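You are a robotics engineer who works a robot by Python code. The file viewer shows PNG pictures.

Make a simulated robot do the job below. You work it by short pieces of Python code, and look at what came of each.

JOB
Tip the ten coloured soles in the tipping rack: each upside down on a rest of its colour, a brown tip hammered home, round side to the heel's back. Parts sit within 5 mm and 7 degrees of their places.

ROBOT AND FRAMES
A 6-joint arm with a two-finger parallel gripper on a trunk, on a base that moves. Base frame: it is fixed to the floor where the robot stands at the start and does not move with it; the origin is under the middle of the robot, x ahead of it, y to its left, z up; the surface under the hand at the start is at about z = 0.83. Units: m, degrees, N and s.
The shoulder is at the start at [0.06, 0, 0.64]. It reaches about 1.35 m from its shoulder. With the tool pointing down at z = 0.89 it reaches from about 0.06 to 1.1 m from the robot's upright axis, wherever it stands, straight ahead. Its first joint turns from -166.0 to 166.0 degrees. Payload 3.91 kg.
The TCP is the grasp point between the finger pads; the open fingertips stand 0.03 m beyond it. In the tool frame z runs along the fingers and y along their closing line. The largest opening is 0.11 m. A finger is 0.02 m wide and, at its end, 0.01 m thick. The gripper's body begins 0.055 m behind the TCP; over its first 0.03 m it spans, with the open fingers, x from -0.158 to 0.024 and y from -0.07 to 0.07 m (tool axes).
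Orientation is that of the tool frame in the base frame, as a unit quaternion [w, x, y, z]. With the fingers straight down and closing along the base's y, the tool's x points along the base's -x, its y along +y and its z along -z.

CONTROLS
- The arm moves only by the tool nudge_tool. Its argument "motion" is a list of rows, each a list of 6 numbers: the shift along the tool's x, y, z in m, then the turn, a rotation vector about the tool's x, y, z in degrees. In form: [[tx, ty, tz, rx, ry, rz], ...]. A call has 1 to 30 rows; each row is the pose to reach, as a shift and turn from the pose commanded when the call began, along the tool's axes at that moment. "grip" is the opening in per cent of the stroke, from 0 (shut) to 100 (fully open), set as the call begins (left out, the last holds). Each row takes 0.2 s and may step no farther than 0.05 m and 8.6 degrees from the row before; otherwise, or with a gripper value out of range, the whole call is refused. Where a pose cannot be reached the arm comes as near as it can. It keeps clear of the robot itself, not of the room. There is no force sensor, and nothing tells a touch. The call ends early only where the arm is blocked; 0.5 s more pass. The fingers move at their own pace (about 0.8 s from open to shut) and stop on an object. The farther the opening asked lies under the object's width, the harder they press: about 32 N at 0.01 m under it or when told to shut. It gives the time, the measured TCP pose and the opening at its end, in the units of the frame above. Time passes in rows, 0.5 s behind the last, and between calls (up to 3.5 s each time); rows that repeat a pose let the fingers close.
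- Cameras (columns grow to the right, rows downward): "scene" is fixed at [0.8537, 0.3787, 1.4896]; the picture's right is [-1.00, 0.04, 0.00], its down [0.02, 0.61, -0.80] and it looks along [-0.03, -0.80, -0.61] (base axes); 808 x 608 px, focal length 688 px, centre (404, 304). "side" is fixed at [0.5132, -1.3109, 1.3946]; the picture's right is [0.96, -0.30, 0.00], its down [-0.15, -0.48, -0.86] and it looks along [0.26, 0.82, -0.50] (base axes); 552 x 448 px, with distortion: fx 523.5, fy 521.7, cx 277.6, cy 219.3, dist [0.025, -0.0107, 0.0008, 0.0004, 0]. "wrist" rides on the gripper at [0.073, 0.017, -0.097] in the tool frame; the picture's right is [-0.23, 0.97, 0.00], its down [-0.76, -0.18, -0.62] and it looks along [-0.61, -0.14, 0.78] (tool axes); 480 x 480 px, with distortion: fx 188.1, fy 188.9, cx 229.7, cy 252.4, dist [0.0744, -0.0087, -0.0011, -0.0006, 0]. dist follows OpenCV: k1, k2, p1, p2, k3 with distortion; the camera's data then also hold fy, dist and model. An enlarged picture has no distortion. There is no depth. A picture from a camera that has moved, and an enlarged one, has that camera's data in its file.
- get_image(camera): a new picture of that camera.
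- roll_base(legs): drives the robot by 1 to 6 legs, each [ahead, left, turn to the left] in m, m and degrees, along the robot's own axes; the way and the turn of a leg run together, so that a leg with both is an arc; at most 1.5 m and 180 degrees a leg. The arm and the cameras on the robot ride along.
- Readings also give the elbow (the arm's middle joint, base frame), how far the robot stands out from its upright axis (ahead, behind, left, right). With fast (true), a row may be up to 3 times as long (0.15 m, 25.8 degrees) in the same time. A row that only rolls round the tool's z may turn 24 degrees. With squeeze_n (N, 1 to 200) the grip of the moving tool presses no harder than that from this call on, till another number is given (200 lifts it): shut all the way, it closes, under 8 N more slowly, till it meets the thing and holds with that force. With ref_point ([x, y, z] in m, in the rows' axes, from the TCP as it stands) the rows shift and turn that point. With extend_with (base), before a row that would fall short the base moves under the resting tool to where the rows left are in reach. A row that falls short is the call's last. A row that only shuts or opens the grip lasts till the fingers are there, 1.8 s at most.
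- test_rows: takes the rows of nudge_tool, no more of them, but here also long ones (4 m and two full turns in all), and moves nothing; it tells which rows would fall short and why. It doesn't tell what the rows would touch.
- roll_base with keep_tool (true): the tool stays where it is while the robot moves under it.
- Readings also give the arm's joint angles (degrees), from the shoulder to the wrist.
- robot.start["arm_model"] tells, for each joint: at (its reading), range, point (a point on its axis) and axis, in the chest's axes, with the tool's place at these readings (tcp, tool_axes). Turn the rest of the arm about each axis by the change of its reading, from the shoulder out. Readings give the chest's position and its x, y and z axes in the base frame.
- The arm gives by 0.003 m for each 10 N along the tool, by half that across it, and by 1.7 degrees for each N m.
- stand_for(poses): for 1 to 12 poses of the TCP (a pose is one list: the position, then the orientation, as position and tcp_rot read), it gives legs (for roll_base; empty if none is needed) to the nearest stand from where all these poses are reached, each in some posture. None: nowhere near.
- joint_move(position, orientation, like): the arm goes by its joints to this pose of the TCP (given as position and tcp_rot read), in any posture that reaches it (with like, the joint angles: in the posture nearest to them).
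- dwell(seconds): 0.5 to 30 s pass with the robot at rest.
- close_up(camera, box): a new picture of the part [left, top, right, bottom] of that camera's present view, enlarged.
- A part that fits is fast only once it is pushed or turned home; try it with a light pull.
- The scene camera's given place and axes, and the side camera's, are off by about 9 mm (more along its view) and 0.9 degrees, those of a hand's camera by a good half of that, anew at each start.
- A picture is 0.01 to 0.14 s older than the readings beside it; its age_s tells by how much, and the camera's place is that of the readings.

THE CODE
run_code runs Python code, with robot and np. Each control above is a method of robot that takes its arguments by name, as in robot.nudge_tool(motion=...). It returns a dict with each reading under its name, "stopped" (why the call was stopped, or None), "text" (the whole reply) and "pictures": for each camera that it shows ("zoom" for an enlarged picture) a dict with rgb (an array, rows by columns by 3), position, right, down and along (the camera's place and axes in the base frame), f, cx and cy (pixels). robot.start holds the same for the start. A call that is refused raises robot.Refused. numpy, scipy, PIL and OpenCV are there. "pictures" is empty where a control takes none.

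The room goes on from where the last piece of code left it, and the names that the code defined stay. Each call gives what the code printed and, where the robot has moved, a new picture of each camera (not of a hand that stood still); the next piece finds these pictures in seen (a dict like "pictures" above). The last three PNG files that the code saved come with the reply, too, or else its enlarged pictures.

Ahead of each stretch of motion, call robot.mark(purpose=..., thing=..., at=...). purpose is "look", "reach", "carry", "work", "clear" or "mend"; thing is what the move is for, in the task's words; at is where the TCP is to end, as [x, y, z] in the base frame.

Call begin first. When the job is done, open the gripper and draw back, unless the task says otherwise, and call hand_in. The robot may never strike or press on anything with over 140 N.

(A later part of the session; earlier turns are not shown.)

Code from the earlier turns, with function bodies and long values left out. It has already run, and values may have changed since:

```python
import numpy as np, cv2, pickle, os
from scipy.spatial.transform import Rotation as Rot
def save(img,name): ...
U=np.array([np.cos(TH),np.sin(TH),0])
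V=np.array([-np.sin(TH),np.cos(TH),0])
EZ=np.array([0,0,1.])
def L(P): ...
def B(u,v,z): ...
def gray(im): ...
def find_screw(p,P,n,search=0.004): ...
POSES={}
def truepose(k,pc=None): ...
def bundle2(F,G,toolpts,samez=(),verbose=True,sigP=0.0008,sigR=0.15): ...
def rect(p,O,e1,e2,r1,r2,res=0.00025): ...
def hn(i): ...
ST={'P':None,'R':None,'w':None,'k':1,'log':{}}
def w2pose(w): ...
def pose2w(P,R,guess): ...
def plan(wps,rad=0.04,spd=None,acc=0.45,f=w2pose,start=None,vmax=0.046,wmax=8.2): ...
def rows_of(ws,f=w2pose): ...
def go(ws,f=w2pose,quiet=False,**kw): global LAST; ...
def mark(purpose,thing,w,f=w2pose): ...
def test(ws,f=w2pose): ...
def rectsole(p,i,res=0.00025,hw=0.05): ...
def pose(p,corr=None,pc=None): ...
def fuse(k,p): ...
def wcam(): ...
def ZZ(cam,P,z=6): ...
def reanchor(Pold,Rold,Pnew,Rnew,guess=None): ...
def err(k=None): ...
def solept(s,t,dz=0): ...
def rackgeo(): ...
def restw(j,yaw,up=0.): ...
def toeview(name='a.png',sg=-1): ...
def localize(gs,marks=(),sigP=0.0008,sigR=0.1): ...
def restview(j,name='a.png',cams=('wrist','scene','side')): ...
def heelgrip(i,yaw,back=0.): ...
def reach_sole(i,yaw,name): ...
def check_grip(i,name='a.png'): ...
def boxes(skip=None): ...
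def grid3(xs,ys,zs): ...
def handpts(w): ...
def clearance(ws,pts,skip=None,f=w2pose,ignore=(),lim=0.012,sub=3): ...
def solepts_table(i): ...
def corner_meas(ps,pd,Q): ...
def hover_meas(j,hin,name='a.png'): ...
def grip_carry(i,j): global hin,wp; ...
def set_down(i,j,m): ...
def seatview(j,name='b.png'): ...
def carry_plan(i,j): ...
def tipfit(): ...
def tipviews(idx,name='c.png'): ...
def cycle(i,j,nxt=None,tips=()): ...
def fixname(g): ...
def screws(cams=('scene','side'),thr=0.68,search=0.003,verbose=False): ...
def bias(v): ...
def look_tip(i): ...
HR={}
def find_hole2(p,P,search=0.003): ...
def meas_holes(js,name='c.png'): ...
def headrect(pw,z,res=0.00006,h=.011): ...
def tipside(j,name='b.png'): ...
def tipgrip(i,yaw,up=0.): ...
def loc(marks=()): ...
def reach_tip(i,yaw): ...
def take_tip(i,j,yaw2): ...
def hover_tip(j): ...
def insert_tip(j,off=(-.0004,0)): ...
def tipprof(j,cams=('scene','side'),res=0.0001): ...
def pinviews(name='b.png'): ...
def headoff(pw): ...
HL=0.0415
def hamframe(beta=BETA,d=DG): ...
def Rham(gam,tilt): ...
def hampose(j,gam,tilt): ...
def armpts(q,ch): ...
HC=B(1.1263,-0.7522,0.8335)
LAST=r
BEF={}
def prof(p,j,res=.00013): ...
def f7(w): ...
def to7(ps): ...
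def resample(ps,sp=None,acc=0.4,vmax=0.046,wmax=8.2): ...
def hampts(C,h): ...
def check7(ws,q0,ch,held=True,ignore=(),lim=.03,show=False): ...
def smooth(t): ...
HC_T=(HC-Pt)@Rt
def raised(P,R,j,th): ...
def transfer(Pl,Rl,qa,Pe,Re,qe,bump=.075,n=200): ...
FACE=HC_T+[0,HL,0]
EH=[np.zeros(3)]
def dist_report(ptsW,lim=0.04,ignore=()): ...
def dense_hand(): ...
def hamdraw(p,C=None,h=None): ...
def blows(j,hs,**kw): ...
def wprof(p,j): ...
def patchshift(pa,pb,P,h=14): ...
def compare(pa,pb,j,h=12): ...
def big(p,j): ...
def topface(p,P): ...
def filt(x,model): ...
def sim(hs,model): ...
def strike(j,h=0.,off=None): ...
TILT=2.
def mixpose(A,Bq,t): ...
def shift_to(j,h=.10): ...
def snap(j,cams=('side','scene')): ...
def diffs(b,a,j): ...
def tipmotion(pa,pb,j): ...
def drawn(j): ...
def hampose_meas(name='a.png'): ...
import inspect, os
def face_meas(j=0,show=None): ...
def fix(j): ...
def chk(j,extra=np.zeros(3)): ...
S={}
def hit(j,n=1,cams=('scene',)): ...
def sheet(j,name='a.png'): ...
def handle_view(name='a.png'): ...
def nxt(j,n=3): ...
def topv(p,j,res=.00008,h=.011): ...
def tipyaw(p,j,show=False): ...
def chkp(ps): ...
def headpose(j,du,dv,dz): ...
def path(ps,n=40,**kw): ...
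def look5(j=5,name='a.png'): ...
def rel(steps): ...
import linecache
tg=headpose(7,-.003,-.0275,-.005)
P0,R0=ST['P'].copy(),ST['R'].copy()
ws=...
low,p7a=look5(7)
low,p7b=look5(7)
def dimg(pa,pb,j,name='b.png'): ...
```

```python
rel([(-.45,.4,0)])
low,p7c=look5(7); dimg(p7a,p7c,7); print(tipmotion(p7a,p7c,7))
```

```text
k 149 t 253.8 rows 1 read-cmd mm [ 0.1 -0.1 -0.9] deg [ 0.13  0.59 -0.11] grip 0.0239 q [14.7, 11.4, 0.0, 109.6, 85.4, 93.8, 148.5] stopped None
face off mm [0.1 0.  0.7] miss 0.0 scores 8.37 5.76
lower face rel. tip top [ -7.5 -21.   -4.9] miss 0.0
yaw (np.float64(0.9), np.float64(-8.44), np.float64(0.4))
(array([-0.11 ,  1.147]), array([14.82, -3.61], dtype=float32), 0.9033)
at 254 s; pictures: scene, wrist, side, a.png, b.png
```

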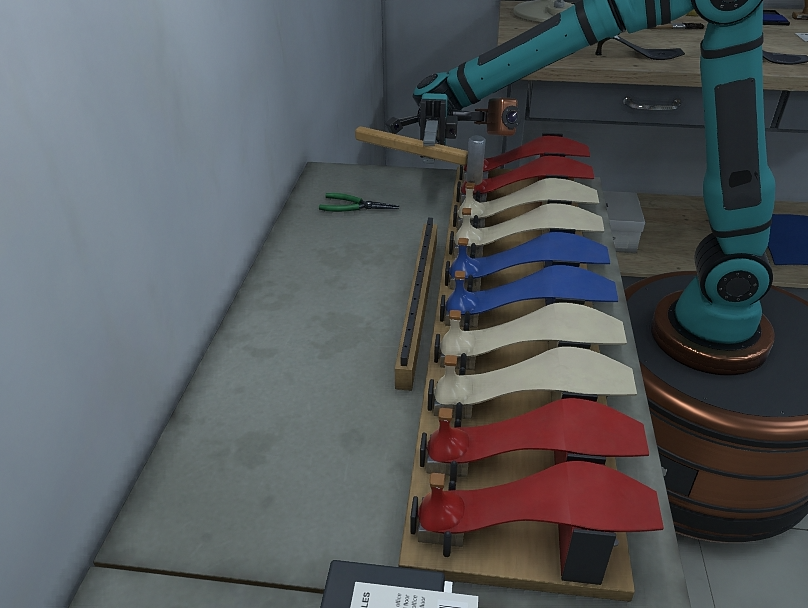

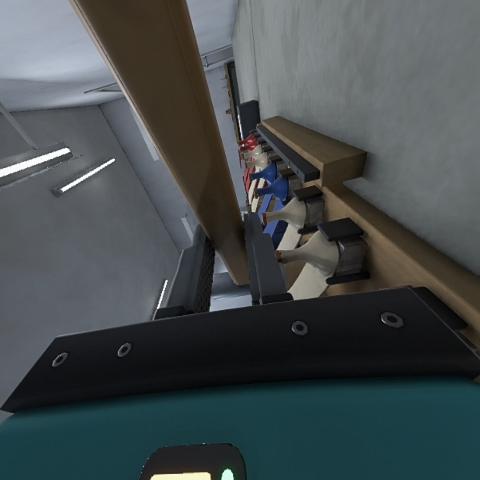

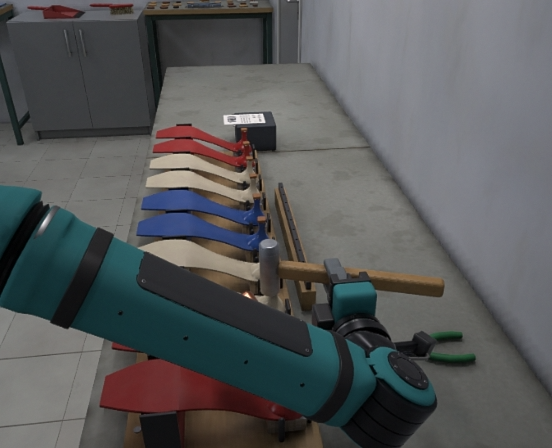

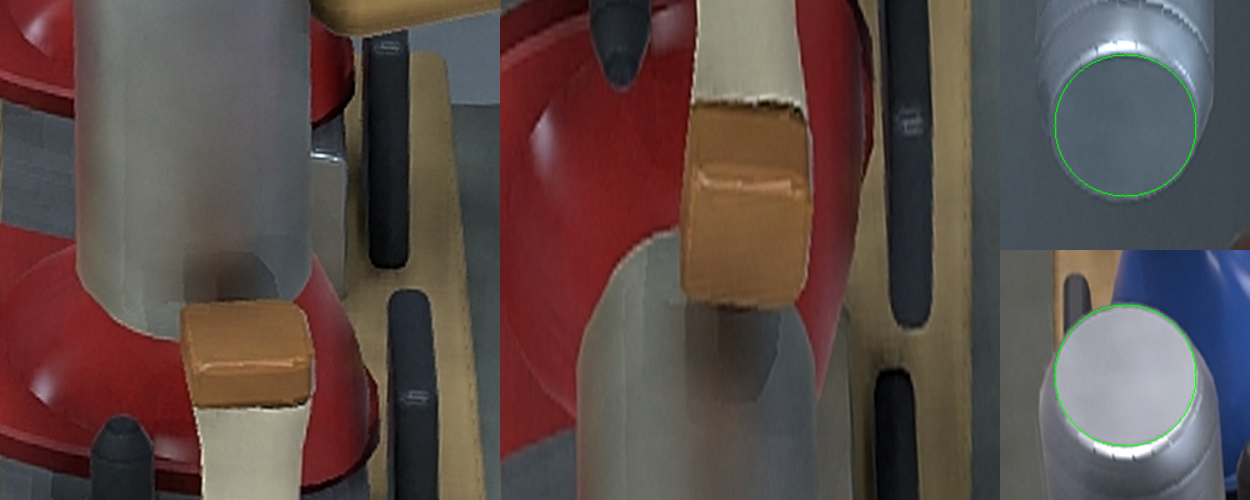

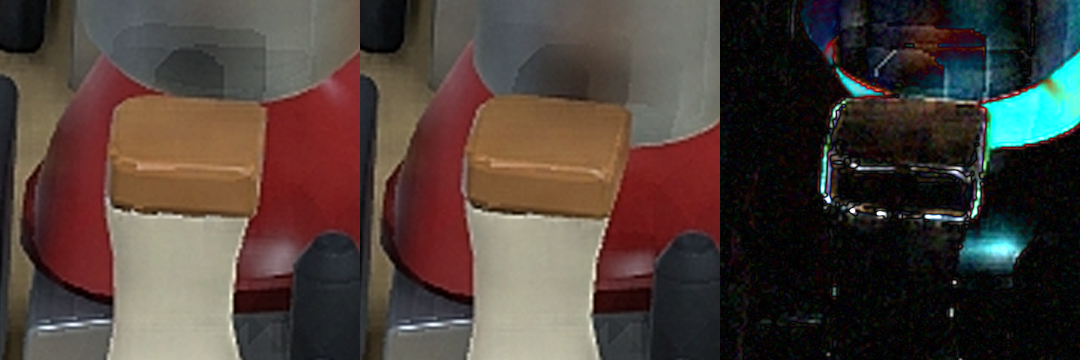

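```python
M2={'f.1+p.03':[('f',.1),('p',.03)],'2f':[('f',.1),('f',.1)],'2f+.03':[('f',.1),('f',.1),('p',.03)],'f+.05':[('f',.1),('p',.05)],'f+.08':[('f',.1),('p',.08)],'f+2x.05':[('f',.1),('p',.05),('p',.05)],'3f':[('f',.1)]*3,'f.2+.05':[('f',.2),('p',.05)],'2x.075':[('p',.075)]*2,'f+.12':[('f',.1),('p',.12)]}
print(list(M2))
for hs in([.10,-.044,.006,.10],[.14,-.03,.14],[.13,-.04,.13],[.12,-.05,.12],[.11,-.06,.11],[.10,-.07,.10]):
    print(hs,[sim(hs,m) for m in M2.values()].__repr__().replace('np.float64',''))
for j in(7,5,2,0):
    a,b=strike(j,.125),strike(j,-.048); print(j,np.linalg.norm(a[0]-b[0]))
print(robot.start['arm_model'].keys() if isinstance(robot.start['arm_model'],dict) else robot.start['arm_model'])
print([ (c,seen[c].get('age_s')) for c in seen])
```

```text
['f.1+p.03', '2f', '2f+.03', 'f+.05', 'f+.08', 'f+2x.05', '3f', 'f.2+.05', '2x.075', 'f+.12']
[0.1, -0.044, 0.006, 0.1] [((0.67), (30.6)), ((0.64), (31.0)), ((0.59), (27.7)), ((0.59), (25.2)), ((0.43), (16.9)), ((0.45), (18.9)), ((0.59), (28.2)), ((0.41), (19.8)), ((0.26), (10.0)), ((0.21), (7.0))]
[0.14, -0.03, 0.14] [((0.26), (2.2)), ((0.24), (1.7)), (0, (-4.1)), (0, (-5.9)), (0, (-18.7)), (0, (-17.8)), (0, (-4.5)), (0, (-21.5)), (0, (-31.5)), (0, (-33.5))]
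[0.13, -0.04, 0.13] [((0.58), (12.2)), ((0.53), (11.7)), ((0.38), (5.9)), ((0.33), (4.1)), (0, (-8.7)), (0, (-7.8)), ((0.37), (5.5)), (0, (-11.5)), (0, (-21.5)), (0, (-23.5))]
[0.12, -0.05, 0.12] [((0.73), (22.2)), ((0.68), (21.7)), ((0.58), (15.9)), ((0.57), (14.1)), ((0.18), (1.3)), ((0.21), (2.2)), ((0.57), (15.5)), (0, (-1.5)), (0, (-11.5)), (0, (-13.5))]
[0.11, -0.06, 0.11] [((0.82), (32.2)), ((0.77), (31.7)), ((0.7), (25.9)), ((0.7), (24.1)), ((0.47), (11.3)), ((0.47), (12.2)), ((0.68), (25.5)), ((0.35), (8.5)), (0, (-1.5)), (0, (-3.5))]
[0.1, -0.07, 0.1] [((0.84), (42.2)), ((0.83), (41.7)), ((0.76), (35.9)), ((0.78), (34.1)), ((0.6), (21.3)), ((0.6), (22.2)), ((0.75), (35.5)), ((0.5), (18.5)), ((0.34), (8.5)), ((0.32), (6.5))]
7 0.15098682841235125
5 0.15098682841235136
2 0.15098682841235125
0 0.15098682841235125
dict_keys(['at', 'range', 'point', 'axis', 'slides', 'tcp', 'tool_axes'])
[('scene', 0.05), ('wrist', 0.027), ('side', 0.018)]
at 254 s; pictures: none, as the robot has not moved
```

```python
import json,glob
fs=sorted(glob.glob('pics/*_wrist.json')); 
for f in fs[-24:]:
    J=json.load(open(f)); print(f,{k:(np.round(v,4).tolist() if k in('position','along') else v) for k,v in J.items() if k in('age_s','position','along','time_s')})
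```

```text
pics/581_wrist.json {'position': [0.781, -0.8834, 0.9015], 'along': [0.8843, -0.2949, -0.362], 'age_s': 0.039}
pics/588_wrist.json {'position': [0.7669, -0.8811, 0.9823], 'along': [0.8818, -0.2935, -0.3693], 'age_s': 0.025}
pics/594_wrist.json {'position': [0.7195, -1.0918, 0.968], 'along': [-0.2292, 0.9566, 0.18], 'age_s': 0.033}
pics/603_wrist.json {'position': [0.7221, -1.0893, 0.968], 'along': [-0.2218, 0.9579, 0.1822], 'age_s': 0.018}
pics/606_wrist.json {'position': [0.7192, -1.0919, 1.0076], 'along': [-0.2271, 0.9349, 0.2726], 'age_s': 0.037}
pics/610_wrist.json {'position': [0.7192, -1.0919, 1.0076], 'along': [-0.2271, 0.9349, 0.2726], 'age_s': 0.037}
pics/616_wrist.json {'position': [0.7193, -1.087, 0.9389], 'along': [-0.2107, 0.9624, 0.1715], 'age_s': 0.022}
pics/623_wrist.json {'position': [0.7212, -1.0891, 0.9671], 'along': [-0.2238, 0.9562, 0.1885], 'age_s': 0.039}
pics/631_wrist.json {'position': [0.7222, -1.0922, 1.0195], 'along': [-0.2285, 0.9384, 0.2594], 'age_s': 0.025}
pics/642_wrist.json {'position': [0.7187, -1.0917, 1.0212], 'along': [-0.2225, 0.9403, 0.2577], 'age_s': 0.026}
pics/651_wrist.json {'position': [0.7723, -0.9901, 1.02], 'along': [-0.3826, 0.8871, 0.258], 'age_s': 0.029}
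pics/655_wrist.json {'position': [0.7728, -0.9895, 1.0201], 'along': [-0.3894, 0.8828, 0.2628], 'age_s': 0.031}
pics/664_wrist.json {'position': [0.8088, -0.8867, 1.0217], 'along': [-0.4748, 0.8415, 0.2579], 'age_s': 0.034}
pics/669_wrist.json {'position': [0.8093, -0.8856, 1.0191], 'along': [-0.4793, 0.838, 0.2609], 'age_s': 0.037}
pics/676_wrist.json {'position': [0.809, -0.889, 1.0219], 'along': [-0.4743, 0.8413, 0.2593], 'age_s': 0.038}
pics/702_wrist.json {'position': [0.8384, -0.7871, 1.0214], 'along': [-0.5083, 0.82, 0.2631], 'age_s': 0.024}
pics/715_wrist.json {'position': [0.8424, -0.791, 1.0229], 'along': [-0.507, 0.8233, 0.2552], 'age_s': 0.045}
pics/736_wrist.json {'position': [0.8618, -0.6918, 1.0219], 'along': [-0.5213, 0.8139, 0.2566], 'age_s': 0.018}
pics/757_wrist.json {'position': [0.8583, -0.7114, 0.9479], 'along': [-0.5231, 0.8444, 0.1158], 'age_s': 0.02}
pics/765_wrist.json {'position': [0.8543, -0.7051, 0.9467], 'along': [-0.5247, 0.8436, 0.1142], 'age_s': 0.038}
pics/770_wrist.json {'position': [0.8551, -0.7046, 0.9474], 'along': [-0.5241, 0.8439, 0.1144], 'age_s': 0.039}
pics/776_wrist.json {'position': [0.8148, -0.9008, 0.9479], 'along': [-0.4769, 0.8715, 0.1136], 'age_s': 0.025}
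pics/781_wrist.json {'position': [0.8122, -0.895, 0.9472], 'along': [-0.4774, 0.8712, 0.1145], 'age_s': 0.036}
pics/786_wrist.json {'position': [0.812, -0.8939, 0.9463], 'along': [-0.4771, 0.8713, 0.1147], 'age_s': 0.027}
at 254 s; pictures: none, as the robot has not moved
```

```python
from PIL import Image
for n in range(716,756):
    for f in glob.glob('pics/%03d_zoom.json'%n):
        J=json.load(open(f)); print(n,J.get('age_s'),np.round(J['along'],3),end=' | ')
print()
print(LAST['pictures'].keys(), [ (k,v.get('age_s')) for k,v in LAST['pictures'].items()])
pa=S[5][3]['scene']; 
cands=[n for n in range(736,756) if os.path.exists('pics/%03d_zoom.json'%n) and np.allclose(json.load(open('pics/%03d_zoom.json'%n))['along'],json.load(open('pics/752_zoom.json'))['along'],atol=.03)]
print(cands)
for n in cands:
    b=np.array(Image.open('pics/%03d_zoom.png'%n).convert('RGB')); a=pa['rgb']
    if b.shape==a.shape and np.abs(a[300:].astype(float)-b[300:]).mean()<3:
        d=np.abs(a.astype(float)-b); print('match',n,d[:100].mean(),d[300:].mean()); save(np.hstack([a,np.clip(d*6,0,255).astype(np.uint8)]),'a.png')
```

```text
716 0.036 [ 0.256  0.825 -0.504] | 717 0.035 [-0.032 -0.795 -0.606] | 718 0.036 [ 0.256  0.825 -0.504] | 719 0.035 [-0.032 -0.795 -0.606] | 721 0.021 [ 0.256  0.825 -0.504] | 722 0.02 [-0.032 -0.795 -0.606] | 723 0.02 [-0.032 -0.795 -0.606] | 725 0.038 [-0.032 -0.795 -0.606] | 726 0.04 [ 0.256  0.825 -0.504] | 727 0.038 [-0.032 -0.795 -0.606] | 729 0.04 [-0.032 -0.795 -0.606] | 730 0.041 [ 0.256  0.825 -0.504] | 731 0.04 [-0.032 -0.795 -0.606] | 733 0.041 [-0.032 -0.795 -0.606] | 734 0.042 [ 0.256  0.825 -0.504] | 735 0.041 [-0.032 -0.795 -0.606] | 737 0.041 [-0.032 -0.795 -0.606] | 738 0.041 [-0.032 -0.795 -0.606] | 739 0.041 [-0.032 -0.795 -0.606] | 740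 0.041 [-0.032 -0.795 -0.606] | 741 0.041 [-0.032 -0.795 -0.606] | 742 0.041 [-0.032 -0.795 -0.606] | 743 0.041 [-0.032 -0.795 -0.606] | 744 0.041 [-0.032 -0.795 -0.606] | 745 0.041 [-0.032 -0.795 -0.606] | 746 0.041 [-0.032 -0.795 -0.606] | 747 0.041 [-0.032 -0.795 -0.606] | 748 0.041 [-0.032 -0.795 -0.606] | 749 0.041 [-0.032 -0.795 -0.606] | 750 0.041 [-0.032 -0.795 -0.606] | 751 0.041 [-0.032 -0.795 -0.606] | 752 0.041 [-0.032 -0.795 -0.606] | 753 0.041 [-0.032 -0.795 -0.606] | 754 0.042 [ 0.256  0.825 -0.504] | 755 0.041 [-0.032 -0.795 -0.606] | 
dict_keys([]) []
[737, 738, 739, 740, 741, 742, 743, 744, 745, 746, 747, 748, 749, 750, 751, 752, 753, 755]
match 742 0.7997813531353135 0.7996201405854871
match 752 0.8008250825082508 0.7980289100338606
at 254 s; pictures: a.png
```

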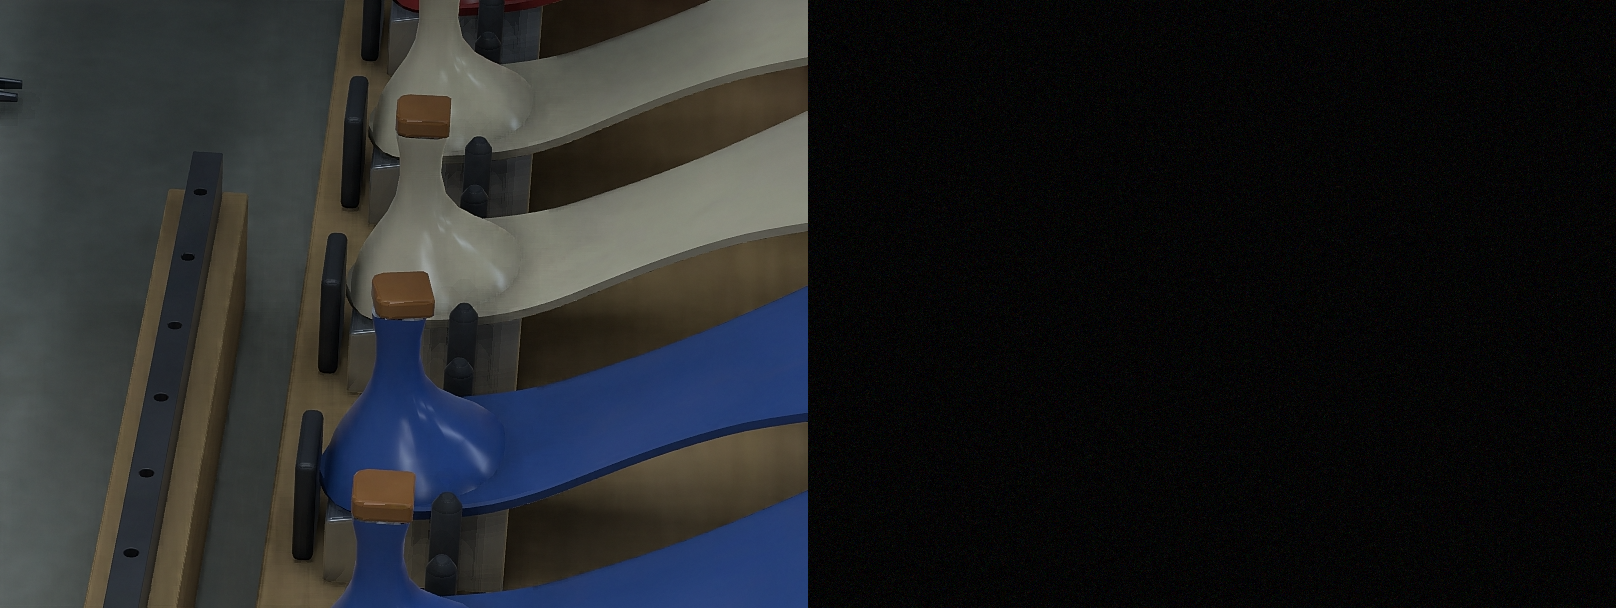

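```python
EH[0]=EH[0]+B(-.0002,0,.0011)
EREF=EH[0].copy(); TREF=np.array([-.0855,0,.0527])
def fix(j,apply=True):
    d,e,it=face_meas(j); Pt,Rt=truepose(ST['k']); top=ST['P']+ST['R']@(HC_T-[0,HL,0])+EH[0]+d; t=(top-Pt)@Rt
    print('  top in tool',(t*1000).round(1))
    if apply and e<.0007:
        s=t-TREF; s[1]=0; EH[0]=EREF+strike(j,0)[1]@s
    return t
j=7; HT=.13
for jj in(7,8,9,5,0):
    P,R=strike(jj,HT); r=robot.test_rows(motion=rows_of(to7([(P,R)]),f7)) if False else None
    chkp([strike(jj,HT)])
P0,R0=ST['P'].copy(),ST['R'].copy()
ws=path([(P0+B(.001,-.004,.002),R0),headpose(7,-.004,-.022,.02),strike(7,HT)],acc=.6)
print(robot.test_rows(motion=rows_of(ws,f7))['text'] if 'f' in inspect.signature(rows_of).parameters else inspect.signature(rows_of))
```

```text
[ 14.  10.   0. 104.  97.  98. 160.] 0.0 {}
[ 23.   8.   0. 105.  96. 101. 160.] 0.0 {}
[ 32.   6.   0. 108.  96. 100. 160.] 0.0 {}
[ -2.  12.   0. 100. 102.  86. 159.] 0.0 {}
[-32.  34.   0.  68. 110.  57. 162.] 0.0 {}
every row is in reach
at 254 s; pictures: scene, wrist, side
```

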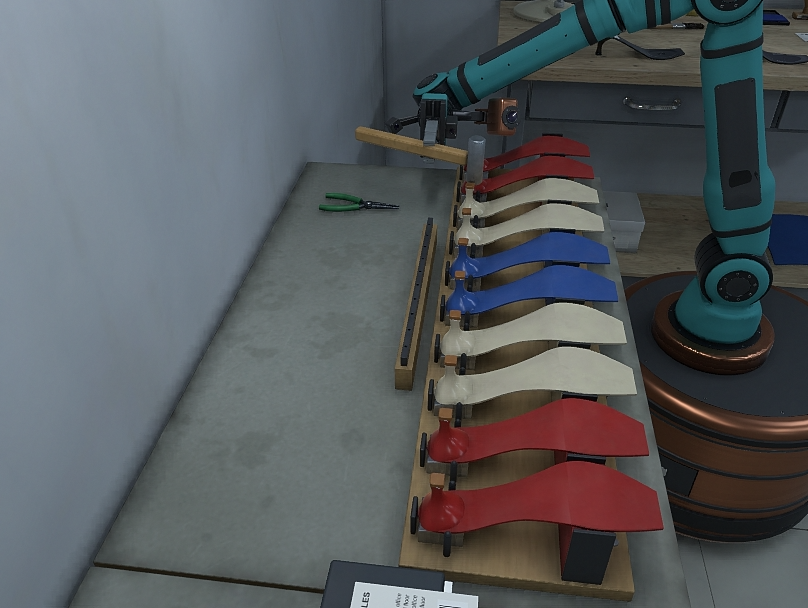

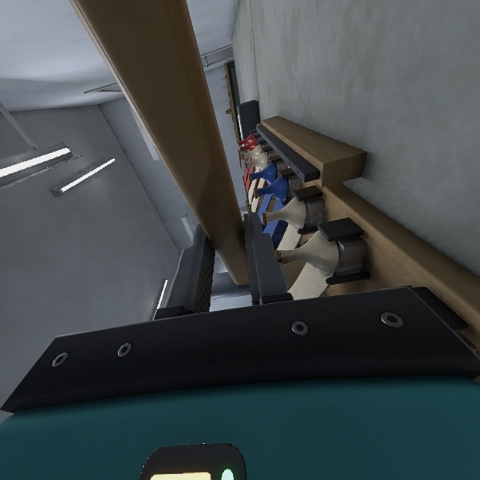

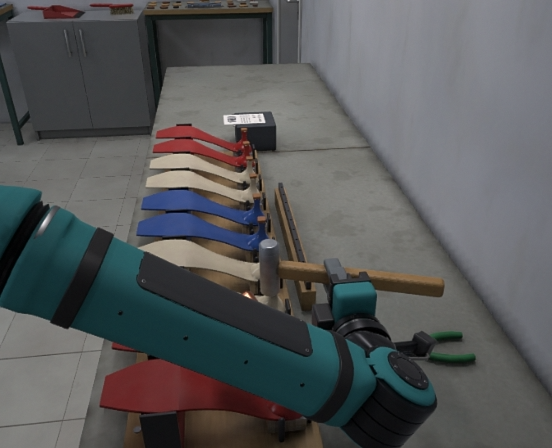

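```python
robot.mark(purpose='work',thing='brown tip',at=list(strike(7,0)[0]))
go(ws,f=f7); t=fix(7,False)
p7d=ZZ('scene',HR[7],6)
def tipyaw(p,j):
    """yaw (deg, ccw from above) from the far top edge and from the near lower edge"""
    res=.00005; h=.012; out=[]
    for z,rng,sg in((.0052,(330,430),1),(.0006,(50,150),-1)):
        im=cv2.GaussianBlur(rect(p,HR[j]+[0,0,z],U,-V,(-h,h),(-h,h),res).astype(np.float32),(0,0),2); ref=np.median(im[300:330,200:260] if sg>0 else im[150:170,200:260],(0,1))
        dist=np.linalg.norm(im-ref,axis=-1); g=cv2.Sobel(dist,cv2.CV_32F,0,1)*sg; xs=np.arange(135,305,4); ys=[]
        for x in xs:
            s=np.clip(g[rng[0]:rng[1],x],0,None); k=np.argmax(s); a=max(k-9,0); w=s[a:k+10]**2; ys.append(rng[0]+a+(w*np.arange(len(w))).sum()/w.sum())
        ys=np.array(ys); k=np.abs(ys-np.median(ys))<22
        for i in range(3): c=np.polyfit(xs[k],ys[k],1); r=ys-np.polyval(c,xs); k=np.abs(r)<max(1,2*r[k].std())
        out.append(float(round(-np.degrees(np.arctan(c[0])),1)))
    return out
print([tipyaw(s['scene'],5) for s in S[5]]); print([tipyaw(p,7) for p in(BEF[7]['scene'],p7a,p7b,p7c,p7d)])
print([tipyaw(ZZ('scene',HR[j],6),j) for j in range(8)])
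save(np.hstack([topv(p,7,.00006) for p in(p7a,p7c,p7d)]+[topv(ZZ('scene',HR[5],6),5,.00006)]),'a.png')
```

```text
k 150 t 255.2 rows 5 read-cmd mm [ 2.4  0.2 -1.6] deg [-0.15  0.23  0.21] grip 0.0239 q [13.7, 9.6, 0.0, 103.5, 97.2, 98.0, 160.5] stopped None
face off mm [ 1.   0.3 -3. ] miss 0.2 scores 10.69 5.8
  top in tool [-86.  -42.2  52. ]
[[1.1, 2.0], [1.6, 4.5], [3.3, 4.3], [10.7, 9.4]]
[[-2.8, -1.4], [-0.7, 2.1], [-4.0, 0.7], [-6.8, 0.3], [-8.8, -0.1]]
[[0.4, 1.7], [-0.3, 1.4], [0.2, 0.1], [-0.1, 0.7], [0.1, 0.8], [-5.9, -5.8], [1.0, 1.4], [-8.5, -0.2]]
at 255 s; pictures: scene, wrist, side, a.png
```

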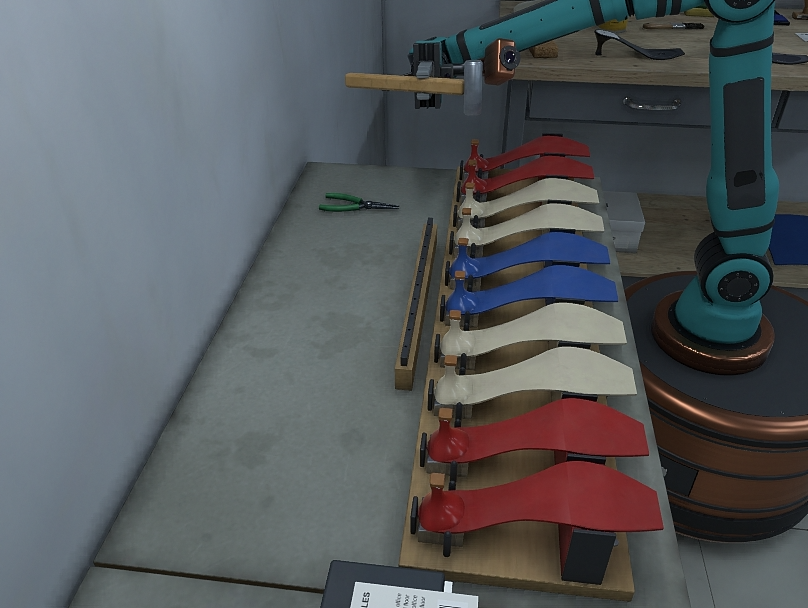

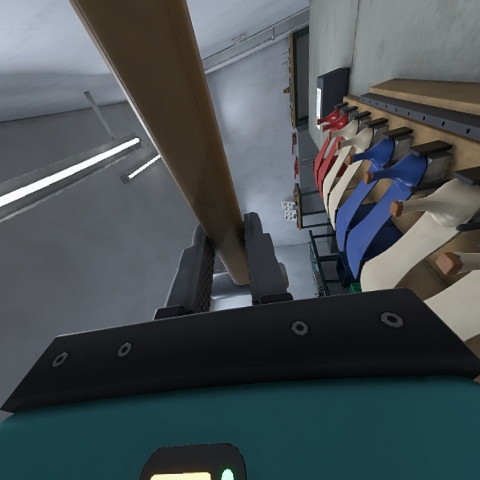

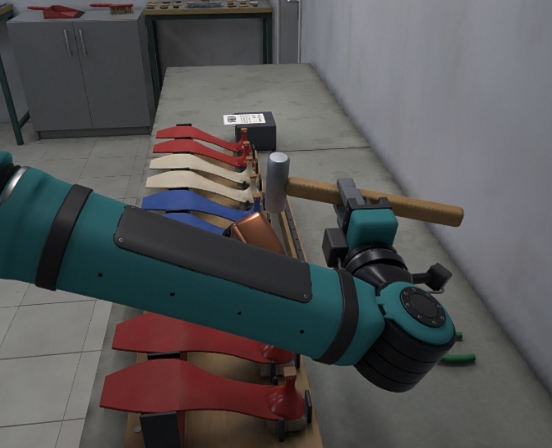

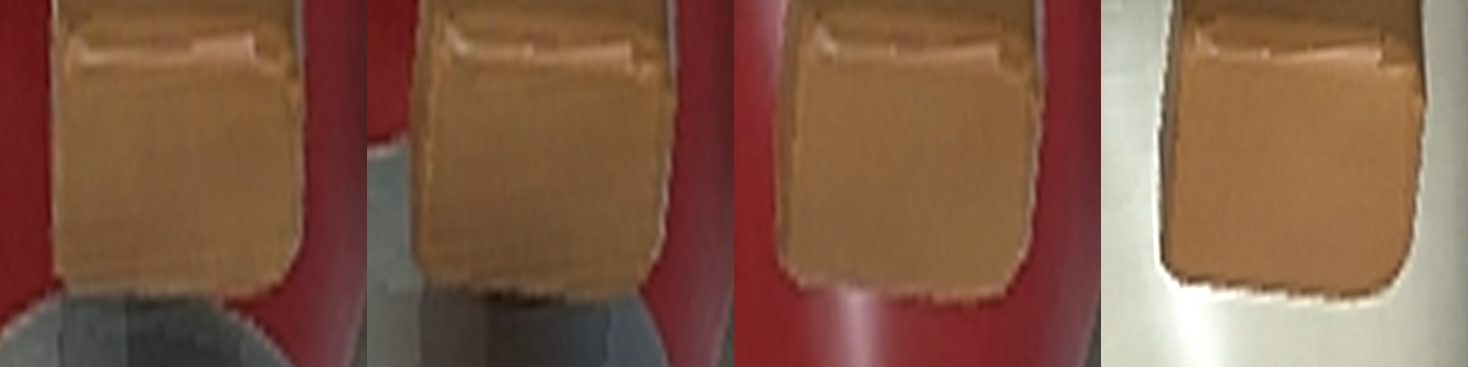

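```python
j=6
robot.mark(purpose='work',thing='brown tip',at=list(strike(j,0)[0]))
go(shift_to(j,.13),f=f7); fix(j)
S[j]=[snap(j,('scene',))]
def vblow(j,apex,top):
    blows(j,[apex,top],quiet=True); r=LAST
    print('blow',j,apex,'t',round(r['time_s'],1),'grip',r['grip_width'],'stopped',r['stopped'])
    if r['stopped']: raise RuntimeError('stopped')
    S[j].append(snap(j,('scene',))); print('  tip',tipmotion(S[j][-2]['scene'],S[j][-1]['scene'],j),tipyaw(S[j][-1]['scene'],j)); fix(j)
vblow(6,-.035,.125); sheet(6)
```

```text
k 151 t 256.5 rows 4 read-cmd mm [ 1.3 -0.9 -0.3] deg [0.01 0.42 0.01] grip 0.0239 q [5.7, 10.5, 0.0, 102.3, 99.8, 92.5, 159.9] stopped None
face off mm [ 1.6 -1.5 -2.1] miss 0.1 scores 10.55 6.65
  top in tool [-84.9 -41.6  51.5]
blow 6 -0.035 t 257.5 grip 0.0238 stopped None
  tip (array([-0.005, -0.002]), array([-0.08,  0.04], dtype=float32), 0.9994) [1.0, 1.4]
face off mm [ 0.9 -1.5 -0.9] miss 0.0 scores 10.45 5.39
  top in tool [-85.3 -41.5  50.6]
at 257 s; pictures: scene, wrist, side, a.png
```

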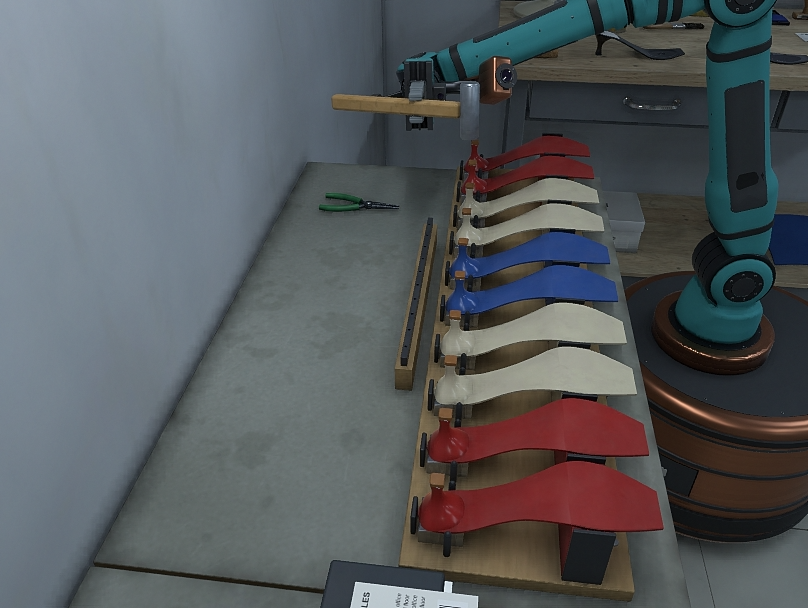

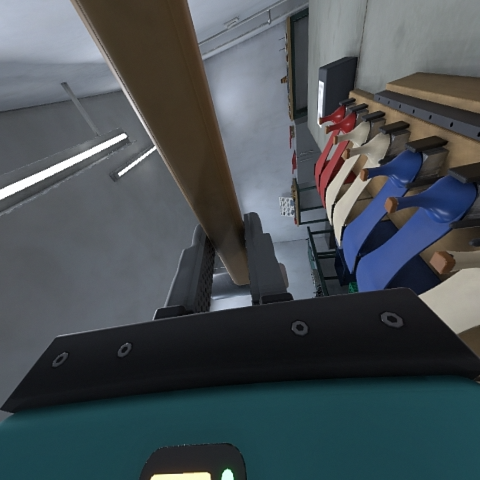

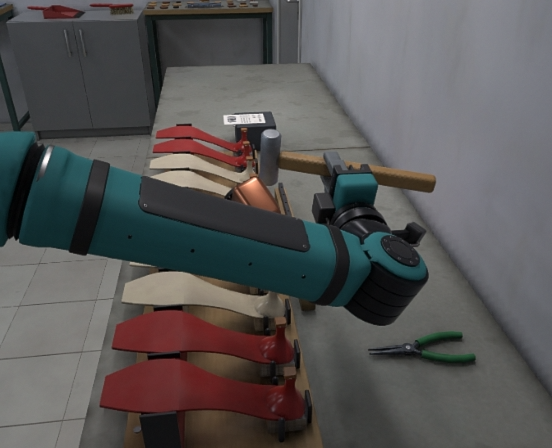

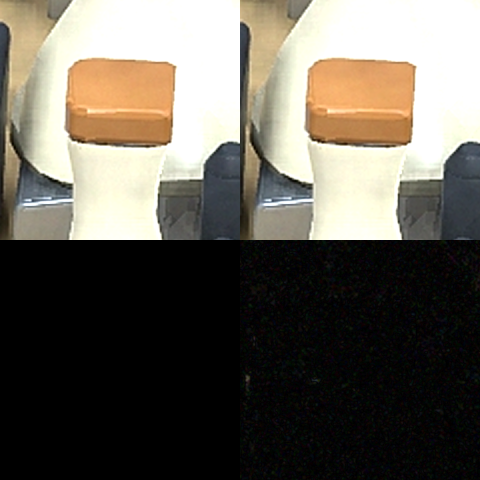

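```python
print(np.linalg.norm(strike(6,-.045)[0]-ST['P']))
vblow(6,-.045,.115); sheet(6)
```

```text
0.14846052694687084
blow 6 -0.045 t 258.4 grip 0.0238 stopped None
  tip (array([0.029, 0.02 ]), array([ 0.16, -0.13], dtype=float32), 0.9954) [0.9, 1.3]
face off mm [ 0.4 -0.1 -3.1] miss 0.0 scores 10.36 5.29
  top in tool [-85.7 -42.3  52. ]
at 258 s; pictures: scene, wrist, side, a.png
```

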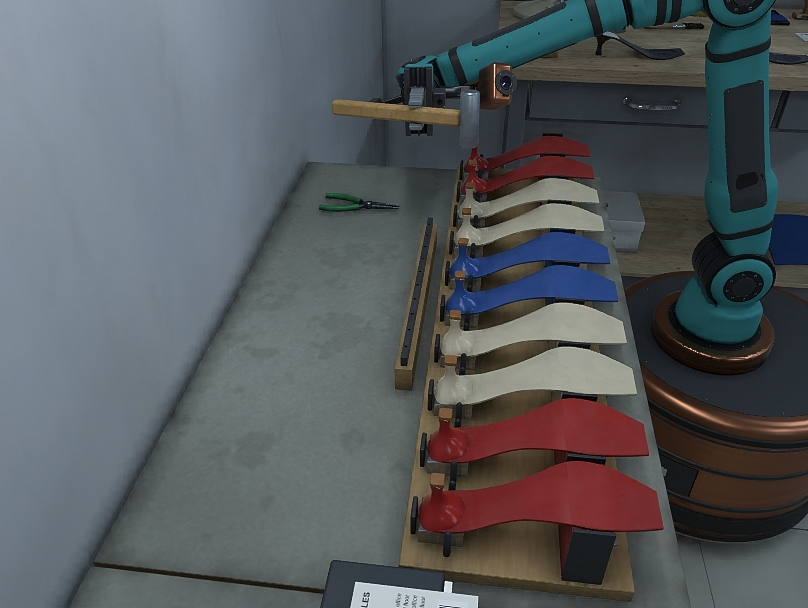

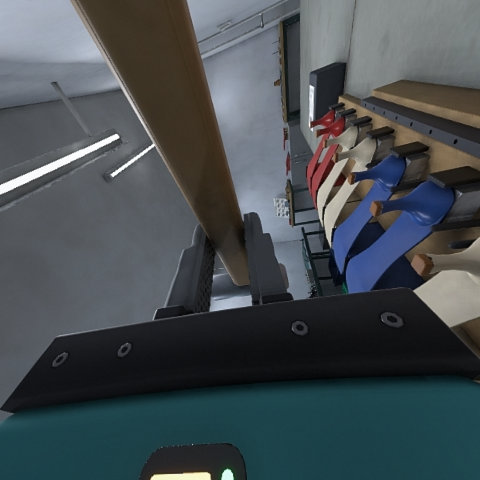

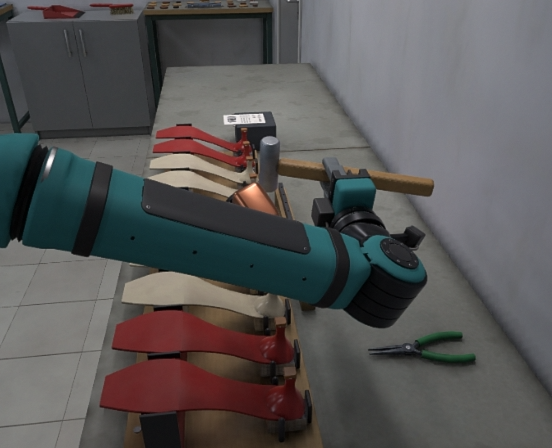

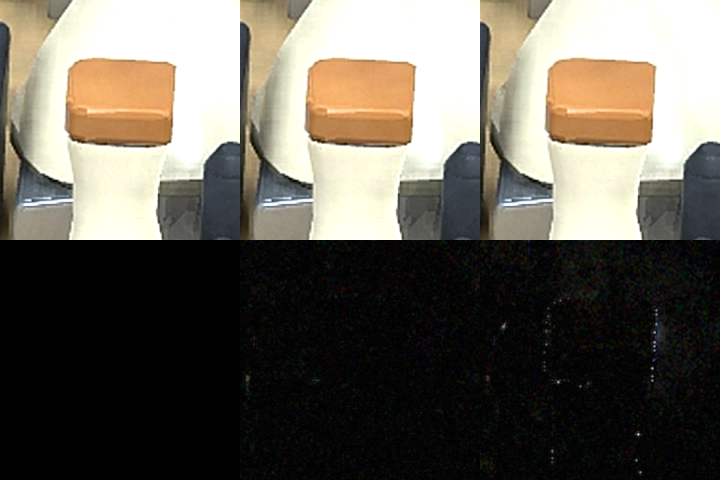

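```python
for k in range(117,136):
    P,R,w=POSES[k][:3]; f=P+R@FACE
    print(k,L(P).round(4),'face z-tip mm',round((f[2]-HR[9][2]-.0055)*1000,1),'yaxis',L(R[:,1]).round(3),'w',w)
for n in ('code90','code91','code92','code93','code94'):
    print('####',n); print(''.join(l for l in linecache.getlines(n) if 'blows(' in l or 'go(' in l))
```

```text
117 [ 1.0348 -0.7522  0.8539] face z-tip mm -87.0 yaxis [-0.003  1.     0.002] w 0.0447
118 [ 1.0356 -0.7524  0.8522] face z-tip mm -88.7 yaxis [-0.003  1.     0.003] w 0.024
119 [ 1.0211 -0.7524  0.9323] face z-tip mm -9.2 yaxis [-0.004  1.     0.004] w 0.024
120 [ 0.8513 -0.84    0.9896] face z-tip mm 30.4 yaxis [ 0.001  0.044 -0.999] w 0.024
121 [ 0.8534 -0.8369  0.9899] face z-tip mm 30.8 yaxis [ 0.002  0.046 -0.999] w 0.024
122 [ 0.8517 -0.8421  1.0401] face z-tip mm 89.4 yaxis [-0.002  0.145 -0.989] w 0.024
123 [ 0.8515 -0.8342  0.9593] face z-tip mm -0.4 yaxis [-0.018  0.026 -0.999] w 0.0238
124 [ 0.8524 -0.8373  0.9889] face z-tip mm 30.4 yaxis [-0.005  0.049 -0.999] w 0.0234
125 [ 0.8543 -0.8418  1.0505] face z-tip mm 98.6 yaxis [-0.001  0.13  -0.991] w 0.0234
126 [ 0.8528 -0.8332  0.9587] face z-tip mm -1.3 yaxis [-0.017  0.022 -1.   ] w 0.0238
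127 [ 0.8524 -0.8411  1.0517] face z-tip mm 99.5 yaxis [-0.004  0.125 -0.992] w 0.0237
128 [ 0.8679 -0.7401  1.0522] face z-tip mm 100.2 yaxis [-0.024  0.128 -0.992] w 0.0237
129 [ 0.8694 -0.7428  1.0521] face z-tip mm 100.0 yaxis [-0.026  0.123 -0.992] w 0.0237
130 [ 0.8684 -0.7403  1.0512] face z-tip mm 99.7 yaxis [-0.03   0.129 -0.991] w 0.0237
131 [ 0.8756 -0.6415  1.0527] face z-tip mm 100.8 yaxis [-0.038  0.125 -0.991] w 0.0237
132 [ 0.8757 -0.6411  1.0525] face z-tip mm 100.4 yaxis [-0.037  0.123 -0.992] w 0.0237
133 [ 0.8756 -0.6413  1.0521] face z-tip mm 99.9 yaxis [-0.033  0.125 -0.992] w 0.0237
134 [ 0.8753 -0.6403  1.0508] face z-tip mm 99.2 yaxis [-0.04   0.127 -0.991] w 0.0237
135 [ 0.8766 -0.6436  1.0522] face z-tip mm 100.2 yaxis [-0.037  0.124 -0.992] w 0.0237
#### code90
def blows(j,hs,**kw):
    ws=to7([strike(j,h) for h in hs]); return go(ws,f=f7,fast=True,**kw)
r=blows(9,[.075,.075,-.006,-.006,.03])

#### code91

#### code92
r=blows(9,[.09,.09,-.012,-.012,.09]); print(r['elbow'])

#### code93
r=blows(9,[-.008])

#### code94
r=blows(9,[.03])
at 258 s; pictures: none, as the robot has not moved
```

```python
c=[]
for f in sorted(glob.glob('pics/*_zoom.json')):
    J=json.load(open(f)); 
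    try:
        p=np.array(J['position']); a=np.array(J['along']); d=HC-p; z=d@a
        x=J['cx']+J['f']*(d@np.array(J['right']))/z; y=J['cy']+J['f']*(d@np.array(J['down']))/z
        im=Image.open(f.replace('.json','.png'))
        if z>0 and 40<x<im.size[0]-40 and 40<y<im.size[1]-40 and int(f[5:8])<588: c.append((J['f']/z,f,int(x),int(y),np.round(p,2).tolist()))
    except Exception as e: pass
c.sort(reverse=True); print(c[:12])
it=[]
seenp=set()
for s,f,x,y,p in c:
    if tuple(p) in seenp: continue
    seenp.add(tuple(p)); im=np.array(Image.open(f.replace('.json','.png')).convert('RGB')); h=int(s*.065)
    M=np.array([[1,0,-(x-h)],[0,1,-(y-h)]],float); it.append(cv2.resize(np.clip(cv2.warpAffine(im,M,(2*h,2*h))*1.5,0,255).astype(np.uint8),(450,450),interpolation=cv2.INTER_CUBIC))
    if len(it)==4: break
save(np.hstack(it),'a.png')
Pm=ST['P']+ST['R']@HC_T+EH[0]
save(np.clip(ZZ('scene',Pm,6)['rgb']*1.5,0,255).astype(np.uint8),'b.png')
```

```text
[(np.float64(4408.5202627969475), 'pics/079_zoom.json', 391, 111, [0.51, -1.31, 1.39]), (np.float64(3513.472855654308), 'pics/582_zoom.json', 238, 221, [0.78, -0.88, 0.9]), (np.float64(2953.0422126292997), 'pics/572_zoom.json', 491, 222, [0.51, -1.31, 1.39]), (np.float64(2879.4628658228157), 'pics/570_zoom.json', 110, 409, [0.85, 0.38, 1.49]), (np.float64(2879.4628658228157), 'pics/016_zoom.json', 92, 211, [0.85, 0.38, 1.49]), (np.float64(2862.9066325933845), 'pics/296_zoom.json', 522, 331, [0.85, 0.38, 1.49]), (np.float64(2862.9066325933845), 'pics/257_zoom.json', 660, 80, [0.85, 0.38, 1.49]), (np.float64(2862.9066325933845), 'pics/015_zoom.json', 761, 211, [0.85, 0.38, 1.49]), (np.float64(2851.219879725551), 'pics/573_zoom.json', 197, 298, [0.85, 0.38, 1.49]), (np.float64(2851.219879725551), 'pics/277_zoom.json', 53, 185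, [0.85, 0.38, 1.49]), (np.float64(2147.162583443747), 'pics/587_zoom.json', 153, 454, [0.85, 0.38, 1.49]), (np.float64(1894.591005351549), 'pics/551_zoom.json', 250, 267, [0.73, -0.87, 0.99])]
at 258 s; pictures: a.png, b.png
```

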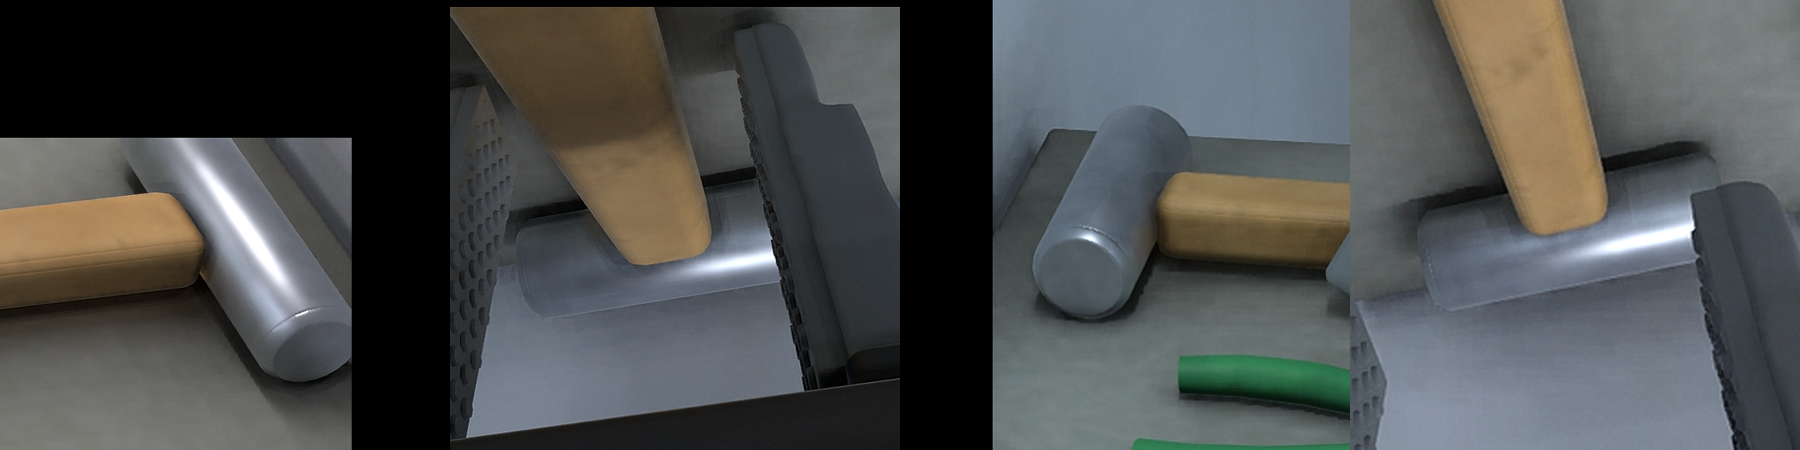

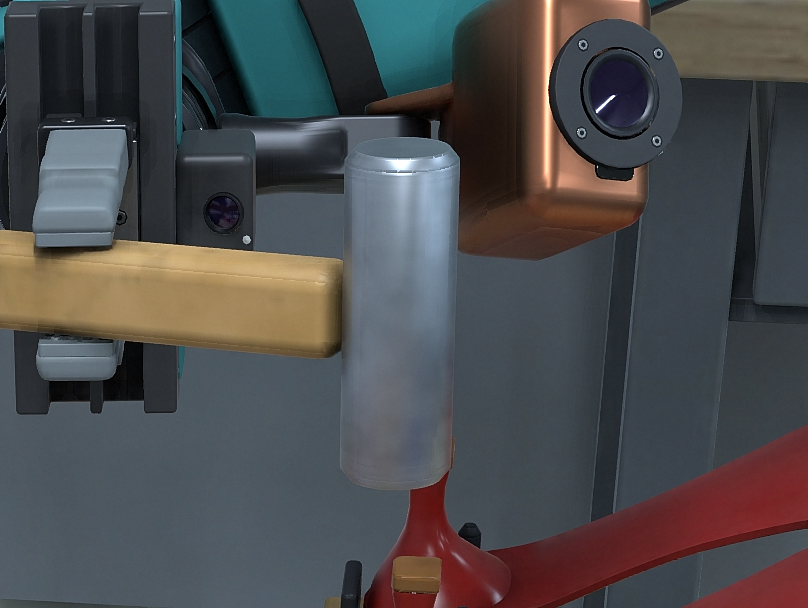

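```python
def pressed(j,F,h=0.):
    global TILT
    t0=TILT; TILT=0.; P,R=strike(j,h); TILT=t0
    lever=R@HC_T+EH[0]; lever[2]=0; a=np.cross(lever,EZ); l=np.linalg.norm(a); a/=l
    return P-EZ*.00015*F,Rot.from_rotvec(-a*.0297*F*l).as_matrix()@R
j=6
robot.mark(purpose='work',thing='brown tip',at=list(strike(j,0)[0]))
ws=np.vstack([path([pressed(j,0,.003)],acc=.5)]); ps=[f7(w) for w in ws]+[pressed(j,F) for F in(5,15,28,40)]
go(to7(ps),f=f7)
P0,R0=pressed(j,0); Pt,Rt=truepose(ST['k'])
print('TCP vs unloaded pose mm',(L(Pt-P0)*1000).round(1),'deg',np.degrees(Rot.from_matrix(Rt@R0.T).as_rotvec()).round(1))
pp=ZZ('scene',ST['P']+ST['R']@[-.05,0,.04],4.5); save(np.clip(pp['rgb']*1.5,0,255).astype(np.uint8),'a.png')
p6p=ZZ('scene',HR[6],6); dimg(S[6][-1]['scene'],p6p,6)
```

```text
k 154 t 260.4 rows 8 read-cmd mm [1.8 1.1 4. ] deg [ 1.65  2.59 -0.63] grip 0.0254 q [4.8, 12.9, 0.0, 107.6, 90.1, 86.6, 146.0] stopped None
TCP vs unloaded pose mm [ 1.8  1.1 -2. ] deg [-2.1 -3.  -0.6]
at 260 s; pictures: scene, wrist, side, a.png, b.png
```

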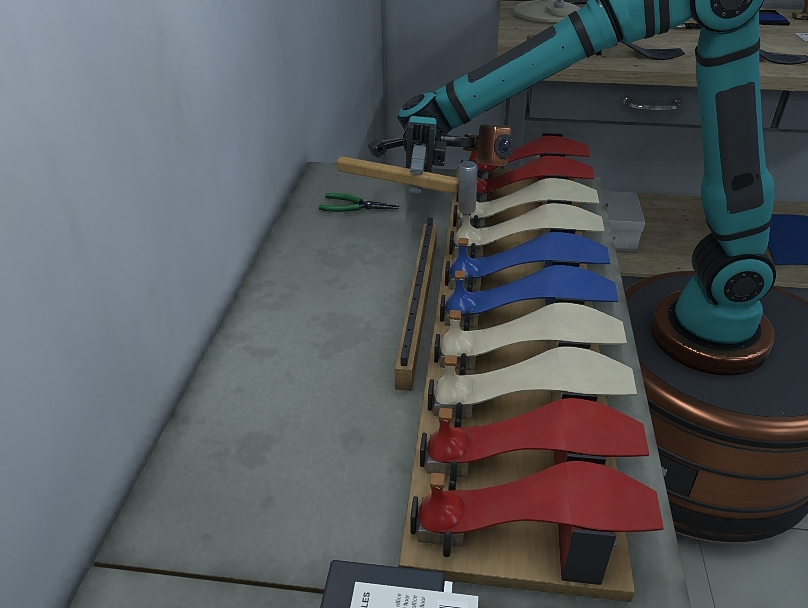

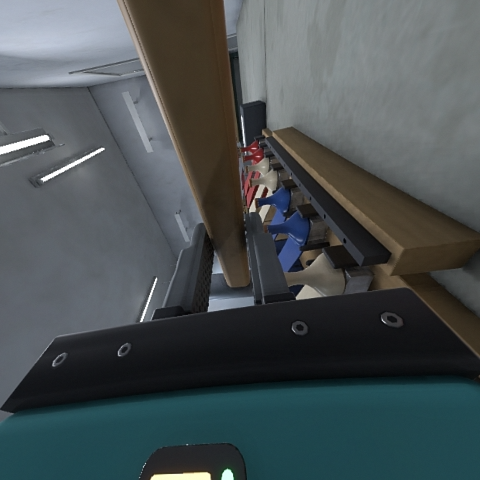

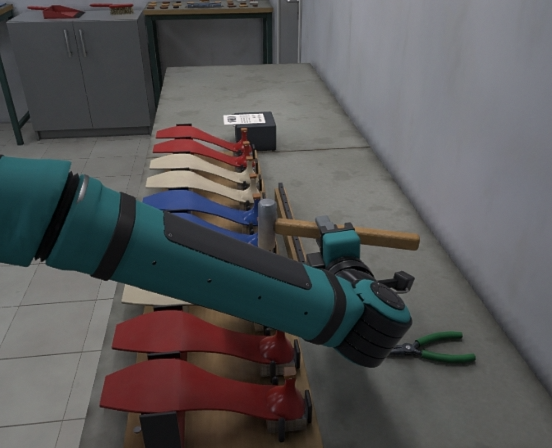

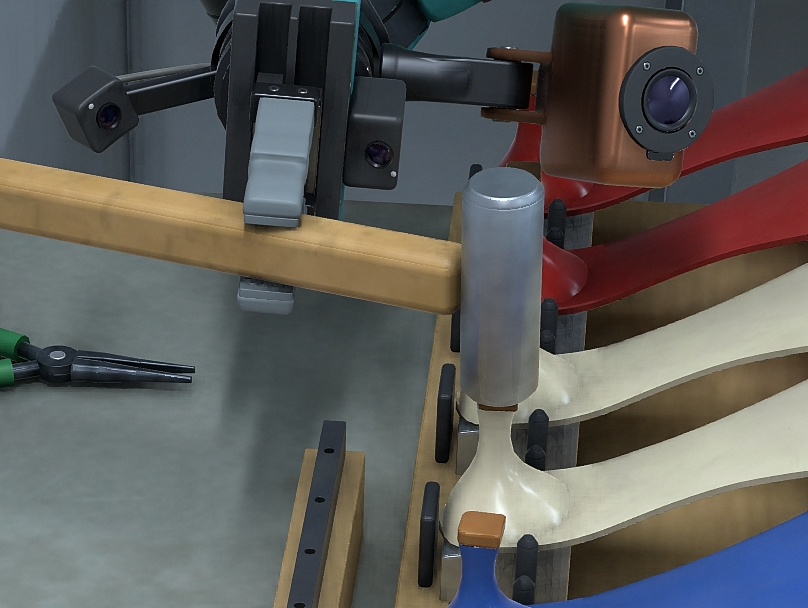

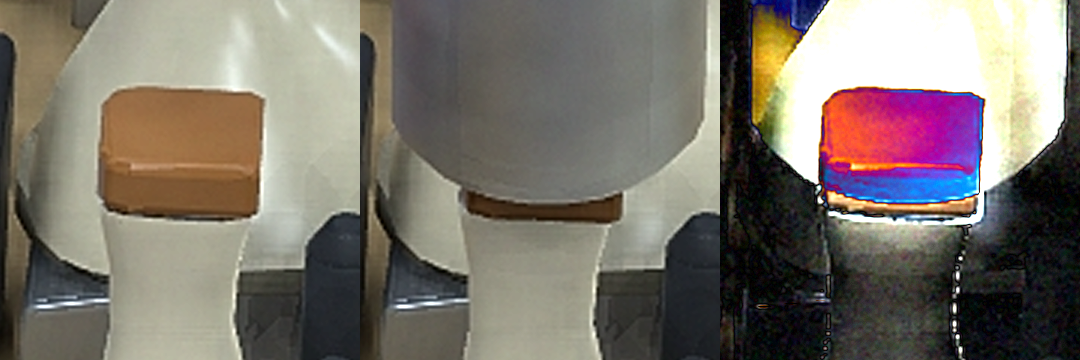

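```python
ps=[pressed(j,F) for F in(15,)]+[pressed(j,0,.004)]
A=ps[-1]; Bq=strike(j,.115)
ws=to7(ps+[f7(w) for w in resample([mixpose(A,Bq,t) for t in np.linspace(0,1,40)],acc=.8)])
go(ws,f=f7); fix(j); S[j].append(snap(j,('scene',))); print(tipmotion(S[j][-2]['scene'],S[j][-1]['scene'],j),tipyaw(S[j][-1]['scene'],j))
dimg(S[6][-2]['scene'],S[6][-1]['scene'],6)
save(np.hstack([prof(p,6,.00006) for p in(S[6][-2]['scene'],p6p,S[6][-1]['scene'])]),'a.png')
```

```text
k 155 t 262.1 rows 6 read-cmd mm [2.5 0.6 0.2] deg [-0.03  0.18  0.17] grip 0.0236 q [5.5, 10.8, 0.0, 102.8, 98.3, 92.0, 158.5] stopped None
face off mm [-0.2 -0.1 -1.8] miss 0.1 scores 10.12 5.08
  top in tool [-87.8 -41.4  51. ]
(array([ 0.389, -0.046]), array([-0.38,  0.53], dtype=float32), 0.9894) [1.8, 0.4]
at 262 s; pictures: scene, wrist, side, b.png, a.png
```

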